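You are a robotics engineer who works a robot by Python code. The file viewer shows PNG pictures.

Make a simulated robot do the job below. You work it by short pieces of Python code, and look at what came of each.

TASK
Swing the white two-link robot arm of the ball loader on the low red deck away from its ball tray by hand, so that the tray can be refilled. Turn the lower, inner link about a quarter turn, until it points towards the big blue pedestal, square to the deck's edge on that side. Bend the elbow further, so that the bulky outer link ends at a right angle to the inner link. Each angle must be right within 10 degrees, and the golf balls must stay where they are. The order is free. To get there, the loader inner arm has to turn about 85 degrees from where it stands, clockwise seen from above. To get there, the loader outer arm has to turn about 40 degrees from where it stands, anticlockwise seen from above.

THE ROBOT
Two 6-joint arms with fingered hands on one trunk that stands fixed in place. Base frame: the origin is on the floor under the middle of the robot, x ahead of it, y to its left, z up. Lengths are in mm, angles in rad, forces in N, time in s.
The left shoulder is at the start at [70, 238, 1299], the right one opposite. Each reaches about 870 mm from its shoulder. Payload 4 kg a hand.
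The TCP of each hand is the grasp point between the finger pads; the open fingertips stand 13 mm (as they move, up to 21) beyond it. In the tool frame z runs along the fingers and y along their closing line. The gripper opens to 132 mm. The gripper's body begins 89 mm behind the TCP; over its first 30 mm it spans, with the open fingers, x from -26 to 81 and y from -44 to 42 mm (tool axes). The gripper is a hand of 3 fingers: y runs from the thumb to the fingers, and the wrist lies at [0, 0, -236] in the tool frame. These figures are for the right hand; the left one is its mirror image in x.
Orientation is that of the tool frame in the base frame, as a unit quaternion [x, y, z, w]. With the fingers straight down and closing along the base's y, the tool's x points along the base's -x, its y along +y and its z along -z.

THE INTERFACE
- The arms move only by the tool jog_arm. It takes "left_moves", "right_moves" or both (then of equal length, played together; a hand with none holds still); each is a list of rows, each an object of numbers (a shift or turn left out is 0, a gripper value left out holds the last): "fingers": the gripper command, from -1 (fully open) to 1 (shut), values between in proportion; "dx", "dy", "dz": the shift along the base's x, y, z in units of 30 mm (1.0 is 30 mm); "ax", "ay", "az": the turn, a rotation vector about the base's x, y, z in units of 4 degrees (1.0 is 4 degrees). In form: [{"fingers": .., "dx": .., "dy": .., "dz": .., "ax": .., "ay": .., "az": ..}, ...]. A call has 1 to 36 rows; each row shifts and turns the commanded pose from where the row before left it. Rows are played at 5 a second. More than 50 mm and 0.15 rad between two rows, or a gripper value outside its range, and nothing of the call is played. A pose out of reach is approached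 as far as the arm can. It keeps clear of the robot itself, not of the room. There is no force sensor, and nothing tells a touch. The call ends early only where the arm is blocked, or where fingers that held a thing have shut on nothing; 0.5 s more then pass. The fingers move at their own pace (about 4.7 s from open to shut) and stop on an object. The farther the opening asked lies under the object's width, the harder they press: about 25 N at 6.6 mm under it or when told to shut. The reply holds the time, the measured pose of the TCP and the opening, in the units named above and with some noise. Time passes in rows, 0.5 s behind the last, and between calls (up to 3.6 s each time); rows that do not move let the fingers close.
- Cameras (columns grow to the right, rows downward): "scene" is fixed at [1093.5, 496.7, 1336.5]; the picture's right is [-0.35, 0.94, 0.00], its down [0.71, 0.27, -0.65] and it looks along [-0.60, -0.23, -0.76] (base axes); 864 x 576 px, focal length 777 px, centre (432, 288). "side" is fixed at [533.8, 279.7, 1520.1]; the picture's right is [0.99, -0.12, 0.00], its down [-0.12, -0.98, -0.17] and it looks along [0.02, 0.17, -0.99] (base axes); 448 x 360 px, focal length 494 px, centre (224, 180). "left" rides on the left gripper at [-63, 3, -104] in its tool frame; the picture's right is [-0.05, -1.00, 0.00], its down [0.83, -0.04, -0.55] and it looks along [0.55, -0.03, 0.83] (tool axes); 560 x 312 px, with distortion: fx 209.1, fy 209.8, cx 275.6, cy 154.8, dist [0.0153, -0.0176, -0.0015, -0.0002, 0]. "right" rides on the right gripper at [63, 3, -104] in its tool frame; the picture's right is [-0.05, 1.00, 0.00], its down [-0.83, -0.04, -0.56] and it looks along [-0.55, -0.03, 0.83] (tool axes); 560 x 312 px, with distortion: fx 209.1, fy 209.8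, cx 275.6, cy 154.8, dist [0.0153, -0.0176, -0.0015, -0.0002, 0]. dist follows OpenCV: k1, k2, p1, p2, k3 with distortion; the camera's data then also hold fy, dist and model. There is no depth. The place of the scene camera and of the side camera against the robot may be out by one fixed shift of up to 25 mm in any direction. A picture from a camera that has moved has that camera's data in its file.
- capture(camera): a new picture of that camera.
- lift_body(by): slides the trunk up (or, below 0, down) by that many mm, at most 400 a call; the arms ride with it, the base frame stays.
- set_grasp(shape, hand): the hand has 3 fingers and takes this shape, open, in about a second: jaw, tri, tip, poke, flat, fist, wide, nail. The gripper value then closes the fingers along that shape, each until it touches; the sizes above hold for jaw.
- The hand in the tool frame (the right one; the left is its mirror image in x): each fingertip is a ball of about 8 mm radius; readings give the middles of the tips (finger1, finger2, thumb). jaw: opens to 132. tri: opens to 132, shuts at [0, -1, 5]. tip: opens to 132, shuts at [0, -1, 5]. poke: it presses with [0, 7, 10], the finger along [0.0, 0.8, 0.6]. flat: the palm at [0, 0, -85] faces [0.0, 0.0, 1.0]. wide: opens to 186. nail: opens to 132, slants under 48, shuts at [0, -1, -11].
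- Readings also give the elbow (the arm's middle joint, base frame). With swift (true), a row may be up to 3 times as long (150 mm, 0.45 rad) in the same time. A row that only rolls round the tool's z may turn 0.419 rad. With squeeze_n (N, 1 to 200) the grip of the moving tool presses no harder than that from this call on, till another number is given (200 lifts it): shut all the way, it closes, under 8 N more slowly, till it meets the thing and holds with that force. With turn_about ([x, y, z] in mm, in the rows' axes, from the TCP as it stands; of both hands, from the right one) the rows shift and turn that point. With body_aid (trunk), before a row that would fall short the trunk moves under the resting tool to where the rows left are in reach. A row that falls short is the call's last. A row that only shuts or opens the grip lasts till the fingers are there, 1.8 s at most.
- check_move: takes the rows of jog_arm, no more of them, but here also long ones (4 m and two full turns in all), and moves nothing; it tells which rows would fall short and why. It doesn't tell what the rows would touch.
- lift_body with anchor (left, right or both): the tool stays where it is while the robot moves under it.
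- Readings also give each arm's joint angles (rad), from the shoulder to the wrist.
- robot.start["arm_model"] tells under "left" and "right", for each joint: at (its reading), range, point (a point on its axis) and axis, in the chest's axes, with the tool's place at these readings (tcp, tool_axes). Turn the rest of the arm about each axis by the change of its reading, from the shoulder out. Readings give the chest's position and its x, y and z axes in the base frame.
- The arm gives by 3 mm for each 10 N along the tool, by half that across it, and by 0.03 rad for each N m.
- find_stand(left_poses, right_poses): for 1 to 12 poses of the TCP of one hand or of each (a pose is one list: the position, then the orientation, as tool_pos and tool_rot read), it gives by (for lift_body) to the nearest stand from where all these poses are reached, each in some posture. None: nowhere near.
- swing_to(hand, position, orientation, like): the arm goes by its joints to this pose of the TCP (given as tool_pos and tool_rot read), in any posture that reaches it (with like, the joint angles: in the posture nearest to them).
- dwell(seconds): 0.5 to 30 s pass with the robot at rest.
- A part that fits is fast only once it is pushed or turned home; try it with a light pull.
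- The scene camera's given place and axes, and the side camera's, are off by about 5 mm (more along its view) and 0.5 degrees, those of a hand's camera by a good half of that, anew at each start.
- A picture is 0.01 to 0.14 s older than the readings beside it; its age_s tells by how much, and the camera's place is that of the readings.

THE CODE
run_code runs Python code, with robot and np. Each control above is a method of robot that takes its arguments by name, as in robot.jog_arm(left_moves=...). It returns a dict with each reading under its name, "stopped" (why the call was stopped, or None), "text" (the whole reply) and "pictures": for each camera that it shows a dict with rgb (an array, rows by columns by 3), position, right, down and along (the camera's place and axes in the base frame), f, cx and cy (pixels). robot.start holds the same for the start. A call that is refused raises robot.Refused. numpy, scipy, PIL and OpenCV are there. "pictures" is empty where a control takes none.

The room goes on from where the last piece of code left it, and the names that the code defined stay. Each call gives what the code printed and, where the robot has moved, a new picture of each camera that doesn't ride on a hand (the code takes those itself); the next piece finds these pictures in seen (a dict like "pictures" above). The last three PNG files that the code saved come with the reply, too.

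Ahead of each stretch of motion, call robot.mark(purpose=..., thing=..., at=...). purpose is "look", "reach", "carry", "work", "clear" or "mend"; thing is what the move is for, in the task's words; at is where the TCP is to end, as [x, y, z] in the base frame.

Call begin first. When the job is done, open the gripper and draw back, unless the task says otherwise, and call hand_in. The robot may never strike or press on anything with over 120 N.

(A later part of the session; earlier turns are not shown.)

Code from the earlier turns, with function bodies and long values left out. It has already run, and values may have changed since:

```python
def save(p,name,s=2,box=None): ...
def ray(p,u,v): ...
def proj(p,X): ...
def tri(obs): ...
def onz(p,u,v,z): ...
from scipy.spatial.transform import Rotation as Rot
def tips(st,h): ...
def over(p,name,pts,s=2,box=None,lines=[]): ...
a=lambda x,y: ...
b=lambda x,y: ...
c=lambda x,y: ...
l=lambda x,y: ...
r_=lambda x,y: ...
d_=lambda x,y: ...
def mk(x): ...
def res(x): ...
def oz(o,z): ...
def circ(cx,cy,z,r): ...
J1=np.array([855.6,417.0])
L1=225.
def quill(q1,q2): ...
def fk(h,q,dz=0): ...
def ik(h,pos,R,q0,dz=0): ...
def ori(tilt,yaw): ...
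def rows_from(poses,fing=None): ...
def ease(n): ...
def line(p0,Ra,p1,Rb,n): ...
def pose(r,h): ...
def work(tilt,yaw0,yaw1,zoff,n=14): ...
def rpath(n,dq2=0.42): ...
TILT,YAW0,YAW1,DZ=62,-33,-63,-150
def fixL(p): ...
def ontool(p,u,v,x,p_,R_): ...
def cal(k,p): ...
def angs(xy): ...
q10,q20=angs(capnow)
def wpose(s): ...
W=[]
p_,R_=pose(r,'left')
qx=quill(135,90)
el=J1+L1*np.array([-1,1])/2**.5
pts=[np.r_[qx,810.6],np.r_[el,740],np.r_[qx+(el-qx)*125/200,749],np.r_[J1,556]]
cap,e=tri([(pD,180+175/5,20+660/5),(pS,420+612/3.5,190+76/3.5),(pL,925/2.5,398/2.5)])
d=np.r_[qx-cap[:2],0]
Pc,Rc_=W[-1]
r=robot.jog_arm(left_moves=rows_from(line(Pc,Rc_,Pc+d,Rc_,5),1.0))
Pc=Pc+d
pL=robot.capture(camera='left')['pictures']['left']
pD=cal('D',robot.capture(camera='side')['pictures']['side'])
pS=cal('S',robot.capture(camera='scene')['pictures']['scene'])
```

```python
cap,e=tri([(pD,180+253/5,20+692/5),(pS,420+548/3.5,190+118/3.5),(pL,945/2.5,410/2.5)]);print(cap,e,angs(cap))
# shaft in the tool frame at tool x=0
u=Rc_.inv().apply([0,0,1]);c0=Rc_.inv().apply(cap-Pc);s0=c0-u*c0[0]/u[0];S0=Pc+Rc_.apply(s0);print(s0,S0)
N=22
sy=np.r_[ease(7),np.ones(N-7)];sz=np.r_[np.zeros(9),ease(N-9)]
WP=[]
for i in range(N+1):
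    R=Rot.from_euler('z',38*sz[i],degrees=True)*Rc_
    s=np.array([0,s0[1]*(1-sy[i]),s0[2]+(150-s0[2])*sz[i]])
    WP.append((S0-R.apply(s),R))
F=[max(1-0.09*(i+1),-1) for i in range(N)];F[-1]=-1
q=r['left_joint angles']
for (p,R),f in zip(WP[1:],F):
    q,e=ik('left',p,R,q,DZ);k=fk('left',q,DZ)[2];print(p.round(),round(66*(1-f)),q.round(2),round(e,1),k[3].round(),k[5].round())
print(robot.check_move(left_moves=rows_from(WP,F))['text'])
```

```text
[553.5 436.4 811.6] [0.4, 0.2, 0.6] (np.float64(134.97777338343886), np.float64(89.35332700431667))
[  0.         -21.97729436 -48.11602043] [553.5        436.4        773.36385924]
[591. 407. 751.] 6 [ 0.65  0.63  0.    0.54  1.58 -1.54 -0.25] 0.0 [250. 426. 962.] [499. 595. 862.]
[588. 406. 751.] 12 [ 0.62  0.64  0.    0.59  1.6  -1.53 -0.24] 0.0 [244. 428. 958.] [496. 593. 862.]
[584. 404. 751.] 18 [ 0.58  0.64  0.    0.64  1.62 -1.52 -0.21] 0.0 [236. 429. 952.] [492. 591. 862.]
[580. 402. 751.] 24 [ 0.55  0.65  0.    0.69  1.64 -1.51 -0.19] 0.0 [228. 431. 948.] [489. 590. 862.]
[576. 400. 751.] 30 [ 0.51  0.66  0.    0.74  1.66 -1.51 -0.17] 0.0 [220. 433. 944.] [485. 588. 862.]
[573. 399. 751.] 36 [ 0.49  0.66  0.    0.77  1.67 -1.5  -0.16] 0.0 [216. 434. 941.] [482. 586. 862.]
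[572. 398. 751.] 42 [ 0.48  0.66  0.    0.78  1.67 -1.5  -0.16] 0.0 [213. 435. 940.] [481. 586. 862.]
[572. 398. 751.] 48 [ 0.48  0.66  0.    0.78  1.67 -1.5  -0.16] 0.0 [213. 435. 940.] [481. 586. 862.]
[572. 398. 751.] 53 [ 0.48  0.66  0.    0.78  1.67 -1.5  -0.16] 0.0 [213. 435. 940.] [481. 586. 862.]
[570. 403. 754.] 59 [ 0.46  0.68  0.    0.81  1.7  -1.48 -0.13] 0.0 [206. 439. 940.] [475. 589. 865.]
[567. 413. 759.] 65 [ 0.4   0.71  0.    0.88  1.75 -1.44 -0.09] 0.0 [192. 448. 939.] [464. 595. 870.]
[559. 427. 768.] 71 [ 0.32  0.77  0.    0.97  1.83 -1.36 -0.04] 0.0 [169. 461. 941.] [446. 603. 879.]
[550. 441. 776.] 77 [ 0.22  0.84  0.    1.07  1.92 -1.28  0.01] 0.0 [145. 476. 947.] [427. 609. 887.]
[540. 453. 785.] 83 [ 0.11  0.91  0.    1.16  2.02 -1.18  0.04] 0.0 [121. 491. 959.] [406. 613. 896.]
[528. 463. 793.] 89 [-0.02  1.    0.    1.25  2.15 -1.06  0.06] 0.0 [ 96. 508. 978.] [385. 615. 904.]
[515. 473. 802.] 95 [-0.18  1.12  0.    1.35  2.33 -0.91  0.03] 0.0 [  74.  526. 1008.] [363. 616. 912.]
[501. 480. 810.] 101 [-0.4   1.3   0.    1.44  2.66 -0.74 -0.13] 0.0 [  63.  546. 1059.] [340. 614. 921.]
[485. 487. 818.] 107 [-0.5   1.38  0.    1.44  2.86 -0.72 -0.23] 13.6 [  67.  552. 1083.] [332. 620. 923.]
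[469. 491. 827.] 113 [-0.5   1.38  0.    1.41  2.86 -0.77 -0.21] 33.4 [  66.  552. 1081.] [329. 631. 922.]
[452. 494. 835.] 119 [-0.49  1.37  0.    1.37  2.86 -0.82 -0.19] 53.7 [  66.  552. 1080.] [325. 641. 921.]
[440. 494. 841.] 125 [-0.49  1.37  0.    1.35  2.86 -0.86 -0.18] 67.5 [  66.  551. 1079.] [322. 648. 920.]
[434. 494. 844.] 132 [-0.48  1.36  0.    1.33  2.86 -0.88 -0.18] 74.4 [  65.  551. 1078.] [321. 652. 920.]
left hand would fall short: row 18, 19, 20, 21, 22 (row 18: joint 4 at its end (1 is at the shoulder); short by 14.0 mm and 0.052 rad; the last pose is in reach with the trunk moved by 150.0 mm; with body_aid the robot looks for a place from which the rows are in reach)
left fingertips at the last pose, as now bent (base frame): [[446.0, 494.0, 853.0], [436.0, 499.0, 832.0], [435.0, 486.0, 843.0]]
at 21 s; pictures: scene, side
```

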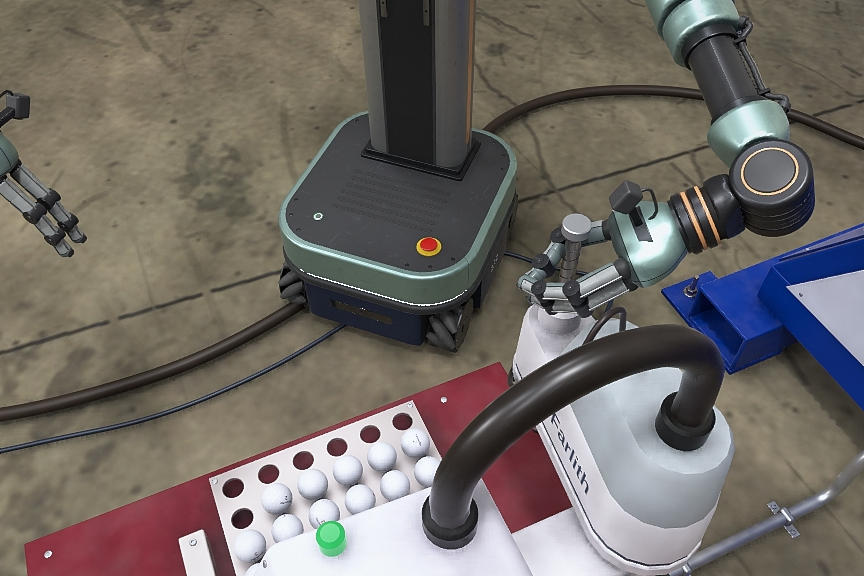

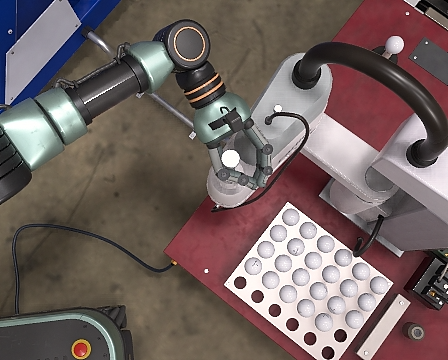

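```python
A=WP[9][0];B1=np.array([540,470,790.]);B2=np.array([490,490,800.]);E=np.array([405,440,800.])
WP=WP[:10]
for s in ease(N-9)[1:]:
    p=(1-s)**3*A+3*s*(1-s)**2*B1+3*s*s*(1-s)*B2+s**3*E
    WP.append((p,ori(62-15*s*s,-64+35*s)))
q=r['left_joint angles']
for (p,R),f in zip(WP[1:],F):
    q,e=ik('left',p,R,q,DZ);k=fk('left',q,DZ)[2]
    h=max(33*(1-f)-4,0)+8
    tp=R.apply([[-12,h,5],[12,h,5],[0,-h,4]])+p
    print(p.round(),round(66*(1-f)),q.round(2),round(e,1),k[3].round(),k[5].round(),(np.linalg.norm(tp[:,:2]-cap[:2],axis=1)-16).round(),tp[:,2].round())
print(robot.check_move(left_moves=rows_from(WP,F))['text'])
```

```text
[591. 407. 751.] 6 [ 0.65  0.63  0.    0.54  1.58 -1.54 -0.25] 0.0 [250. 426. 962.] [499. 595. 862.] [44. 34. 32.] [759. 738. 749.]
[588. 406. 751.] 12 [ 0.62  0.64  0.    0.59  1.6  -1.53 -0.24] 0.0 [244. 428. 958.] [496. 593. 862.] [43. 34. 31.] [759. 738. 749.]
[584. 404. 751.] 18 [ 0.58  0.64  0.    0.64  1.62 -1.52 -0.21] 0.0 [236. 429. 952.] [492. 591. 862.] [43. 33. 30.] [759. 738. 749.]
[580. 402. 751.] 24 [ 0.55  0.65  0.    0.69  1.64 -1.51 -0.19] 0.0 [228. 431. 948.] [489. 590. 862.] [42. 32. 31.] [759. 738. 749.]
[576. 400. 751.] 30 [ 0.51  0.66  0.    0.74  1.66 -1.51 -0.17] 0.0 [220. 433. 944.] [485. 588. 862.] [41. 31. 32.] [759. 738. 749.]
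[573. 399. 751.] 36 [ 0.49  0.66  0.    0.77  1.67 -1.5  -0.16] 0.0 [216. 434. 941.] [482. 586. 862.] [41. 31. 34.] [759. 738. 749.]
[572. 398. 751.] 42 [ 0.48  0.66  0.    0.78  1.67 -1.5  -0.16] 0.0 [213. 435. 940.] [481. 586. 862.] [42. 32. 36.] [759. 738. 749.]
[572. 398. 751.] 48 [ 0.48  0.66  0.    0.78  1.67 -1.5  -0.16] 0.0 [213. 435. 940.] [481. 586. 862.] [43. 34. 38.] [759. 738. 749.]
[572. 398. 751.] 53 [ 0.48  0.66  0.    0.78  1.67 -1.5  -0.16] 0.0 [213. 435. 940.] [481. 586. 862.] [45. 35. 39.] [759. 738. 749.]
[569. 405. 754.] 59 [ 0.45  0.68  0.    0.81  1.7  -1.48 -0.13] 0.0 [206. 440. 940.] [474. 590. 865.] [40. 32. 36.] [763. 741. 752.]
[563. 416. 761.] 65 [ 0.4   0.72  0.    0.88  1.76 -1.44 -0.09] 0.0 [190. 450. 940.] [461. 598. 872.] [32. 25. 30.] [769. 748. 759.]
[553. 432. 769.] 71 [ 0.3   0.79  0.    0.98  1.84 -1.37 -0.04] 0.0 [165. 465. 944.] [442. 607. 882.] [23. 21. 27.] [778. 756. 767.]
[542. 445. 777.] 77 [ 0.2   0.86  0.    1.08  1.93 -1.29  0.01] 0.0 [140. 481. 951.] [421. 613. 892.] [22. 25. 33.] [785. 764. 775.]
[529. 455. 783.] 83 [ 0.08  0.94  0.    1.19  2.02 -1.18  0.05] 0.0 [114. 497. 965.] [401. 615. 901.] [27. 34. 43.] [791. 770. 781.]
[516. 462. 788.] 89 [-0.06  1.04  0.    1.3   2.13 -1.05  0.08] 0.0 [ 89. 514. 987.] [380. 613. 910.] [35. 44. 56.] [796. 775. 786.]
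[501. 467. 792.] 95 [-0.24  1.17  0.    1.41  2.29 -0.89  0.07] 0.0 [  69.  533. 1022.] [360. 607. 919.] [44. 54. 71.] [799. 779. 790.]
[485. 468. 795.] 101 [-0.51  1.4   0.    1.52  2.68 -0.66 -0.11] 0.0 [  69.  553. 1088.] [339. 598. 928.] [53. 65. 87.] [802. 782. 793.]
[467. 466. 797.] 107 [-0.62  1.49  0.    1.54  2.86 -0.61 -0.2 ] 15.6 [  80.  557. 1113.] [333. 595. 927.] [ 63.  77. 105.] [804. 785. 795.]
[448. 460. 799.] 113 [-0.65  1.51  0.    1.56  2.86 -0.6  -0.17] 34.6 [  81.  557. 1116.] [331. 591. 924.] [ 75.  89. 125.] [805. 786. 796.]
[427. 452. 800.] 119 [-0.69  1.53  0.    1.59  2.86 -0.57 -0.13] 54.1 [  84.  558. 1120.] [327. 582. 919.] [ 88. 103. 146.] [806. 787. 797.]
[413. 444. 800.] 125 [-0.72  1.54  0.    1.62  2.86 -0.53 -0.1 ] 67.2 [  86.  558. 1123.] [324. 573. 915.] [ 98. 114. 163.] [806. 788. 797.]
[405. 440. 800.] 132 [-0.73  1.55  0.    1.64  2.86 -0.51 -0.09] 73.7 [  87.  558. 1125.] [322. 567. 913.] [104. 120. 173.] [805. 788. 797.]
left hand would fall short: row 18, 19, 20, 21, 22 (row 18: joint 4 at its end (1 is at the shoulder); short by 16.0 mm and 0.052 rad; the last pose is in reach with the trunk moved by 150.0 mm; with body_aid the robot looks for a place from which the rows are in reach)
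left fingertips at the last pose, as now bent (base frame): [[418.0, 438.0, 806.0], [404.0, 446.0, 789.0], [405.0, 432.0, 798.0]]
at 21 s; pictures: scene, side
```

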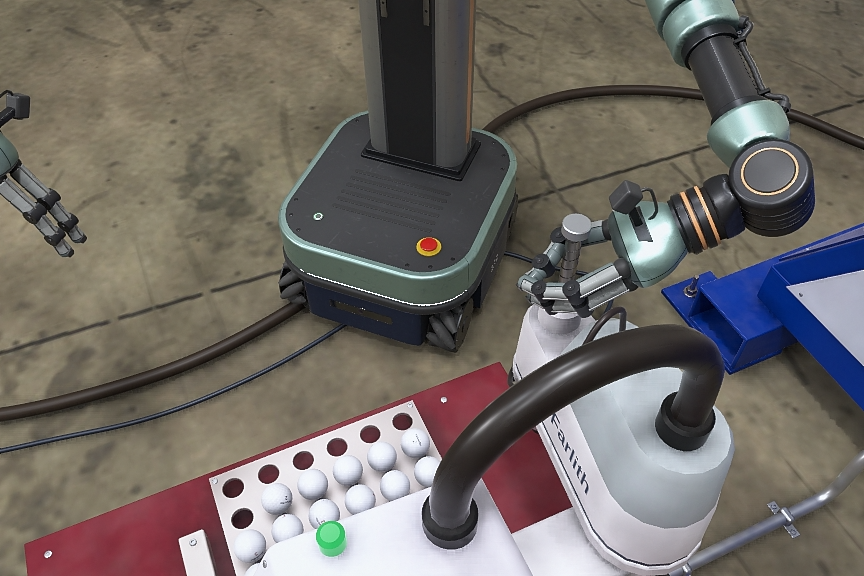

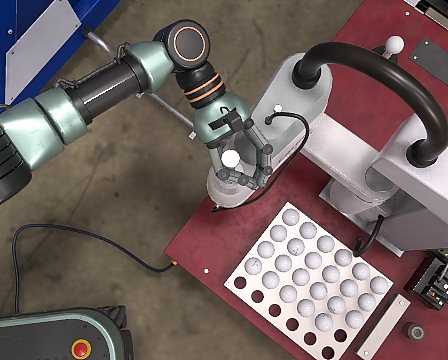

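```python
def retreat(B1,B2,E,yaw,tilt):
    out=WP[:10]
    for s in ease(N-9)[1:]:
        p=(1-s)**3*A+3*s*(1-s)**2*np.array(B1)+3*s*s*(1-s)*np.array(B2)+s**3*np.array(E)
        out.append((p,ori(62+(tilt-62)*s,-64+(yaw+64)*s)))
    return out
def evalp(Wp,verbose=False):
    q=r['left_joint angles'];Q=[];Er=[];Cl=[]
    for (p,R),f in list(zip(Wp[1:],F))[8:]:
        q,e=ik('left',p,R,q,DZ);h=max(33*(1-f)-4,0)+8
        tp=R.apply([[-12,h,5],[12,h,5],[0,-h,4],[-12,h+5,-15],[-12,max(52,h-10),-46]])+p
        cl=np.linalg.norm(tp[:,:2]-cap[:2],axis=1).min()-16
        Q.append(q);Er.append(e);Cl.append(cl)
        if verbose:print(p.round(),q.round(2),round(e,1),round(cl),fk('left',q,DZ)[2][5].round(),tp[1].round())
    return round(max(Er),1),round(min(Cl)),round(Cl[-1]),abs(np.diff(Q,axis=0)).max().round(2),np.array(Q)[:,4].max().round(2)
for z in (760,775):
  for yaw,tilt in [(-64,62),(-45,62),(-25,62),(-40,50),(-40,72)]:
    for E in ([420,420,z],[440,380,z]):
        print(z,yaw,tilt,E,evalp(retreat([540,465,z],[480,475,z],E,yaw,tilt)))
```

```text
760 -64 62 [420, 420, 760] (np.float64(0.0), 14, 50, np.float64(0.12), np.float64(2.36))
760 -64 62 [440, 380, 760] (np.float64(0.0), 9, 36, np.float64(0.11), np.float64(2.22))
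760 -45 62 [420, 420, 760] (np.float64(11.6), 17, 65, np.float64(0.28), np.float64(2.86))
760 -45 62 [440, 380, 760] (np.float64(0.0), 16, 43, np.float64(0.15), np.float64(2.78))
760 -25 62 [420, 420, 760] (np.float64(44.5), 18, 88, np.float64(0.35), np.float64(2.86))
760 -25 62 [440, 380, 760] (np.float64(20.7), 18, 59, np.float64(0.25), np.float64(2.86))
760 -40 50 [420, 420, 760] (np.float64(24.8), 17, 69, np.float64(0.38), np.float64(2.86))
760 -40 50 [440, 380, 760] (np.float64(7.8), 17, 45, np.float64(0.51), np.float64(2.86))
760 -40 72 [420, 420, 760] (np.float64(18.1), 17, 72, np.float64(0.19), np.float64(2.86))
760 -40 72 [440, 380, 760] (np.float64(4.4), 17, 47, np.float64(0.16), np.float64(2.86))
775 -64 62 [420, 420, 775] (np.float64(0.0), 14, 50, np.float64(0.13), np.float64(2.45))
775 -64 62 [440, 380, 775] (np.float64(0.0), 9, 36, np.float64(0.11), np.float64(2.28))
775 -45 62 [420, 420, 775] (np.float64(19.8), 17, 65, np.float64(0.24), np.float64(2.86))
775 -45 62 [440, 380, 775] (np.float64(6.6), 16, 43, np.float64(0.26), np.float64(2.86))
775 -25 62 [420, 420, 775] (np.float64(53.6), 18, 88, np.float64(0.26), np.float64(2.86))
775 -25 62 [440, 380, 775] (np.float64(29.6), 18, 59, np.float64(0.33), np.float64(2.86))
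775 -40 50 [420, 420, 775] (np.float64(33.7), 17, 69, np.float64(0.43), np.float64(2.86))
775 -40 50 [440, 380, 775] (np.float64(17.3), 17, 45, np.float64(0.43), np.float64(2.86))
775 -40 72 [420, 420, 775] (np.float64(26.0), 17, 72, np.float64(0.23), np.float64(2.86))
775 -40 72 [440, 380, 775] (np.float64(12.8), 17, 47, np.float64(0.18), np.float64(2.86))
at 21 s; pictures: none, as the robot has not moved
```

```python
E=[385,400,770]
Wr=retreat([535,475,775],[480,490,775],E,-64,62)
ev=evalp(Wr,True);print(ev)
t=robot.check_move(left_moves=rows_from(Wr,F))['text'];print(t)
if t.startswith('every row') and ev[0]<1 and ev[1]>=14 and ev[3]<0.25:
    robot.mark(purpose='clear',thing='loader outer arm',at=E)
    r=robot.jog_arm(left_moves=rows_from(Wr,F));print(r['stopped']);print('\n'.join(t for t in r['text'].split('\n') if t.startswith('left')))
    pD=cal('D',robot.capture(camera='side')['pictures']['side']);pS=cal('S',robot.capture(camera='scene')['pictures']['scene'])
    over(pD,'b.png',pts,5,(180,20,448,230))
    over(pS,'c.png',pts,3.5,(420,190,800,576))
```

```text
[572. 398. 751.] [ 0.48  0.66  0.    0.78  1.67 -1.5  -0.16] 0.0 34 [481. 586. 862.] [599. 413. 738.]
[569. 405. 753.] [ 0.48  0.68  0.    0.77  1.68 -1.51 -0.16] 0.0 31 [477. 593. 864.] [598. 421. 740.]
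[562. 418. 757.] [ 0.48  0.7   0.    0.76  1.7  -1.52 -0.17] 0.0 24 [470. 605. 868.] [594. 435. 744.]
[550. 434. 762.] [ 0.46  0.74  0.    0.76  1.74 -1.54 -0.19] 0.0 19 [458. 621. 873.] [585. 452. 749.]
[537. 446. 766.] [ 0.42  0.78  0.    0.78  1.78 -1.56 -0.19] 0.0 17 [446. 634. 877.] [575. 466. 753.]
[523. 455. 769.] [ 0.37  0.81  0.    0.82  1.83 -1.55 -0.19] 0.0 18 [432. 643. 879.] [564. 476. 756.]
[508. 461. 771.] [ 0.3   0.85  0.    0.88  1.9  -1.54 -0.18] 0.0 21 [417. 648. 882.] [551. 483. 758.]
[492. 462. 772.] [ 0.2   0.9   0.    0.96  1.98 -1.5  -0.18] 0.0 24 [400. 649. 883.] [538. 485. 759.]
[474. 459. 773.] [ 0.08  0.95  0.    1.06  2.08 -1.44 -0.18] 0.0 29 [382. 646. 884.] [522. 484. 760.]
[454. 451. 773.] [-0.06  1.01  0.    1.17  2.19 -1.36 -0.19] 0.0 37 [363. 639. 884.] [505. 477. 760.]
[433. 439. 772.] [-0.22  1.1   0.    1.29  2.32 -1.25 -0.23] 0.0 49 [341. 626. 883.] [487. 467. 759.]
[410. 422. 771.] [-0.43  1.21  0.    1.42  2.51 -1.11 -0.32] 0.0 66 [318. 609. 882.] [466. 451. 758.]
[394. 408. 770.] [-0.59  1.32  0.    1.51  2.69 -1.   -0.44] 0.0 80 [302. 595. 881.] [453. 438. 757.]
[385. 400. 770.] [-0.7   1.4   0.    1.56  2.84 -0.94 -0.55] 0.0 86 [293. 587. 881.] [447. 432. 757.]
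(np.float64(0.0), 17, 86, np.float64(0.2), np.float64(2.84))
every row is in reach
left fingertips at the last pose, as now bent (base frame): [[394.0, 394.0, 779.0], [390.0, 404.0, 758.0], [380.0, 394.0, 769.0]]
None
left_tool_pos: [389.3, 402.2, 768.9]
left_tool_rot: [0.455, 0.726, -0.273, 0.439]
left_grip_width: 132.2
left_shape: jaw
left_fingertips: [[-12.6, 74.3, 5.8], [11.7, 75.0, 6.2], [0.9, -75.4, 3.8]]
left_joint angles: [-0.728, 1.428, 0.0, 1.559, 2.889, -0.939, -0.586]
left_elbow: [62.1, 557.1, 1093.2]
left joints allow a turn about the tool's z of: [2.443, -3.491]
at 26 s; pictures: scene, side, b.png, c.png
```

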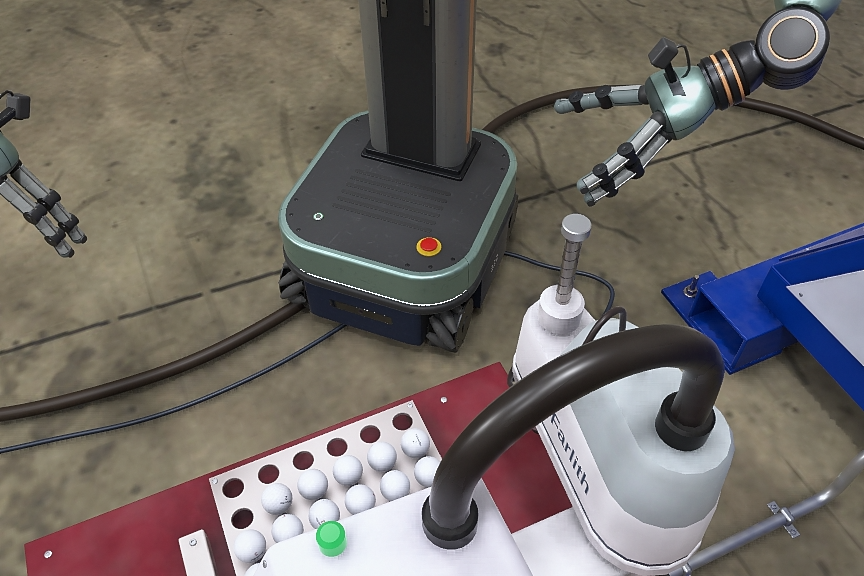

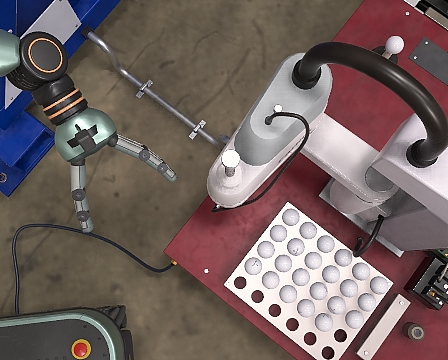

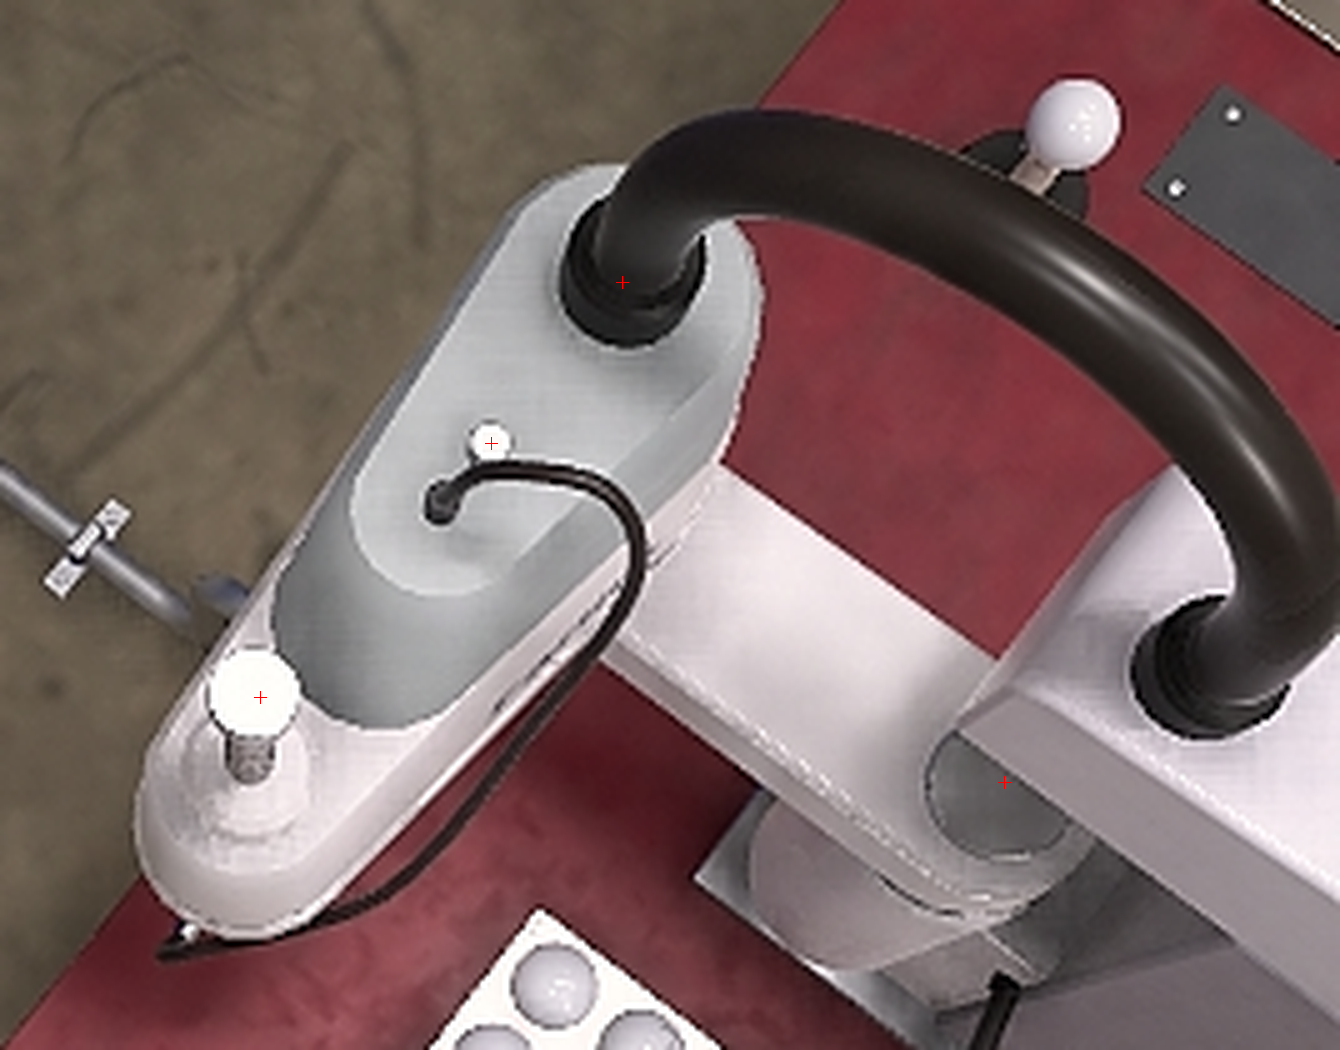

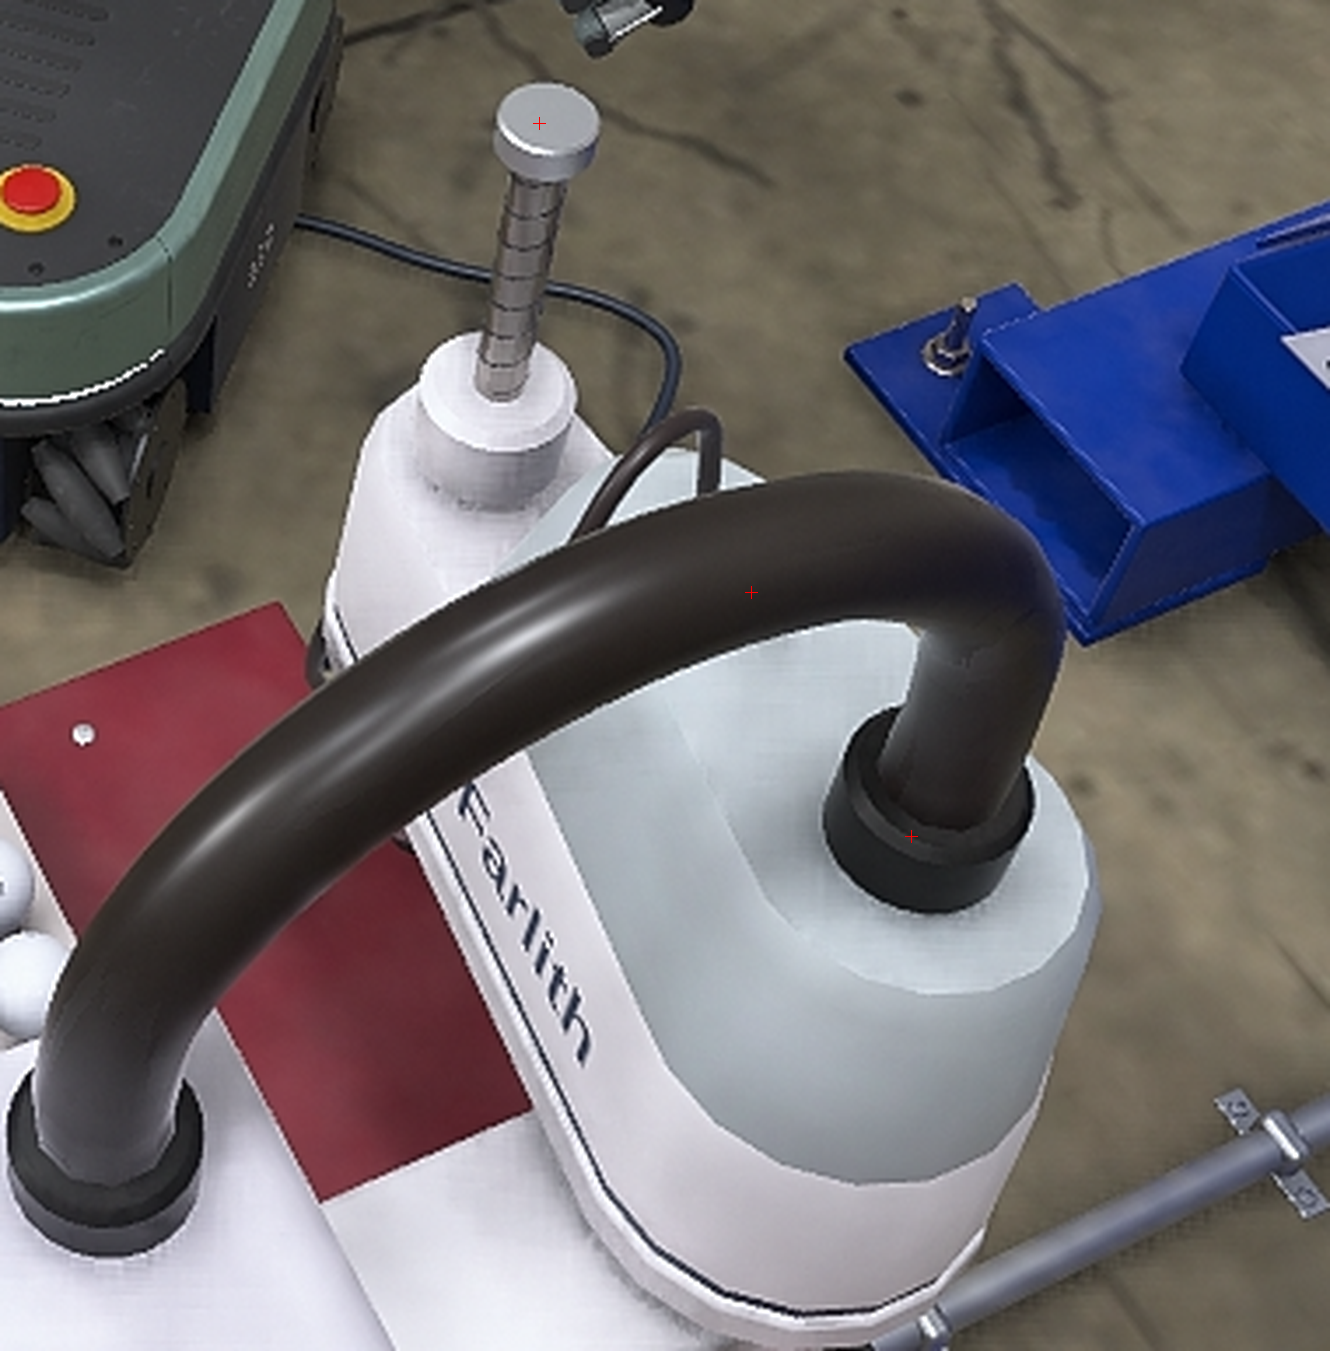

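Request:
hand_in()

```text
Handed in.
```

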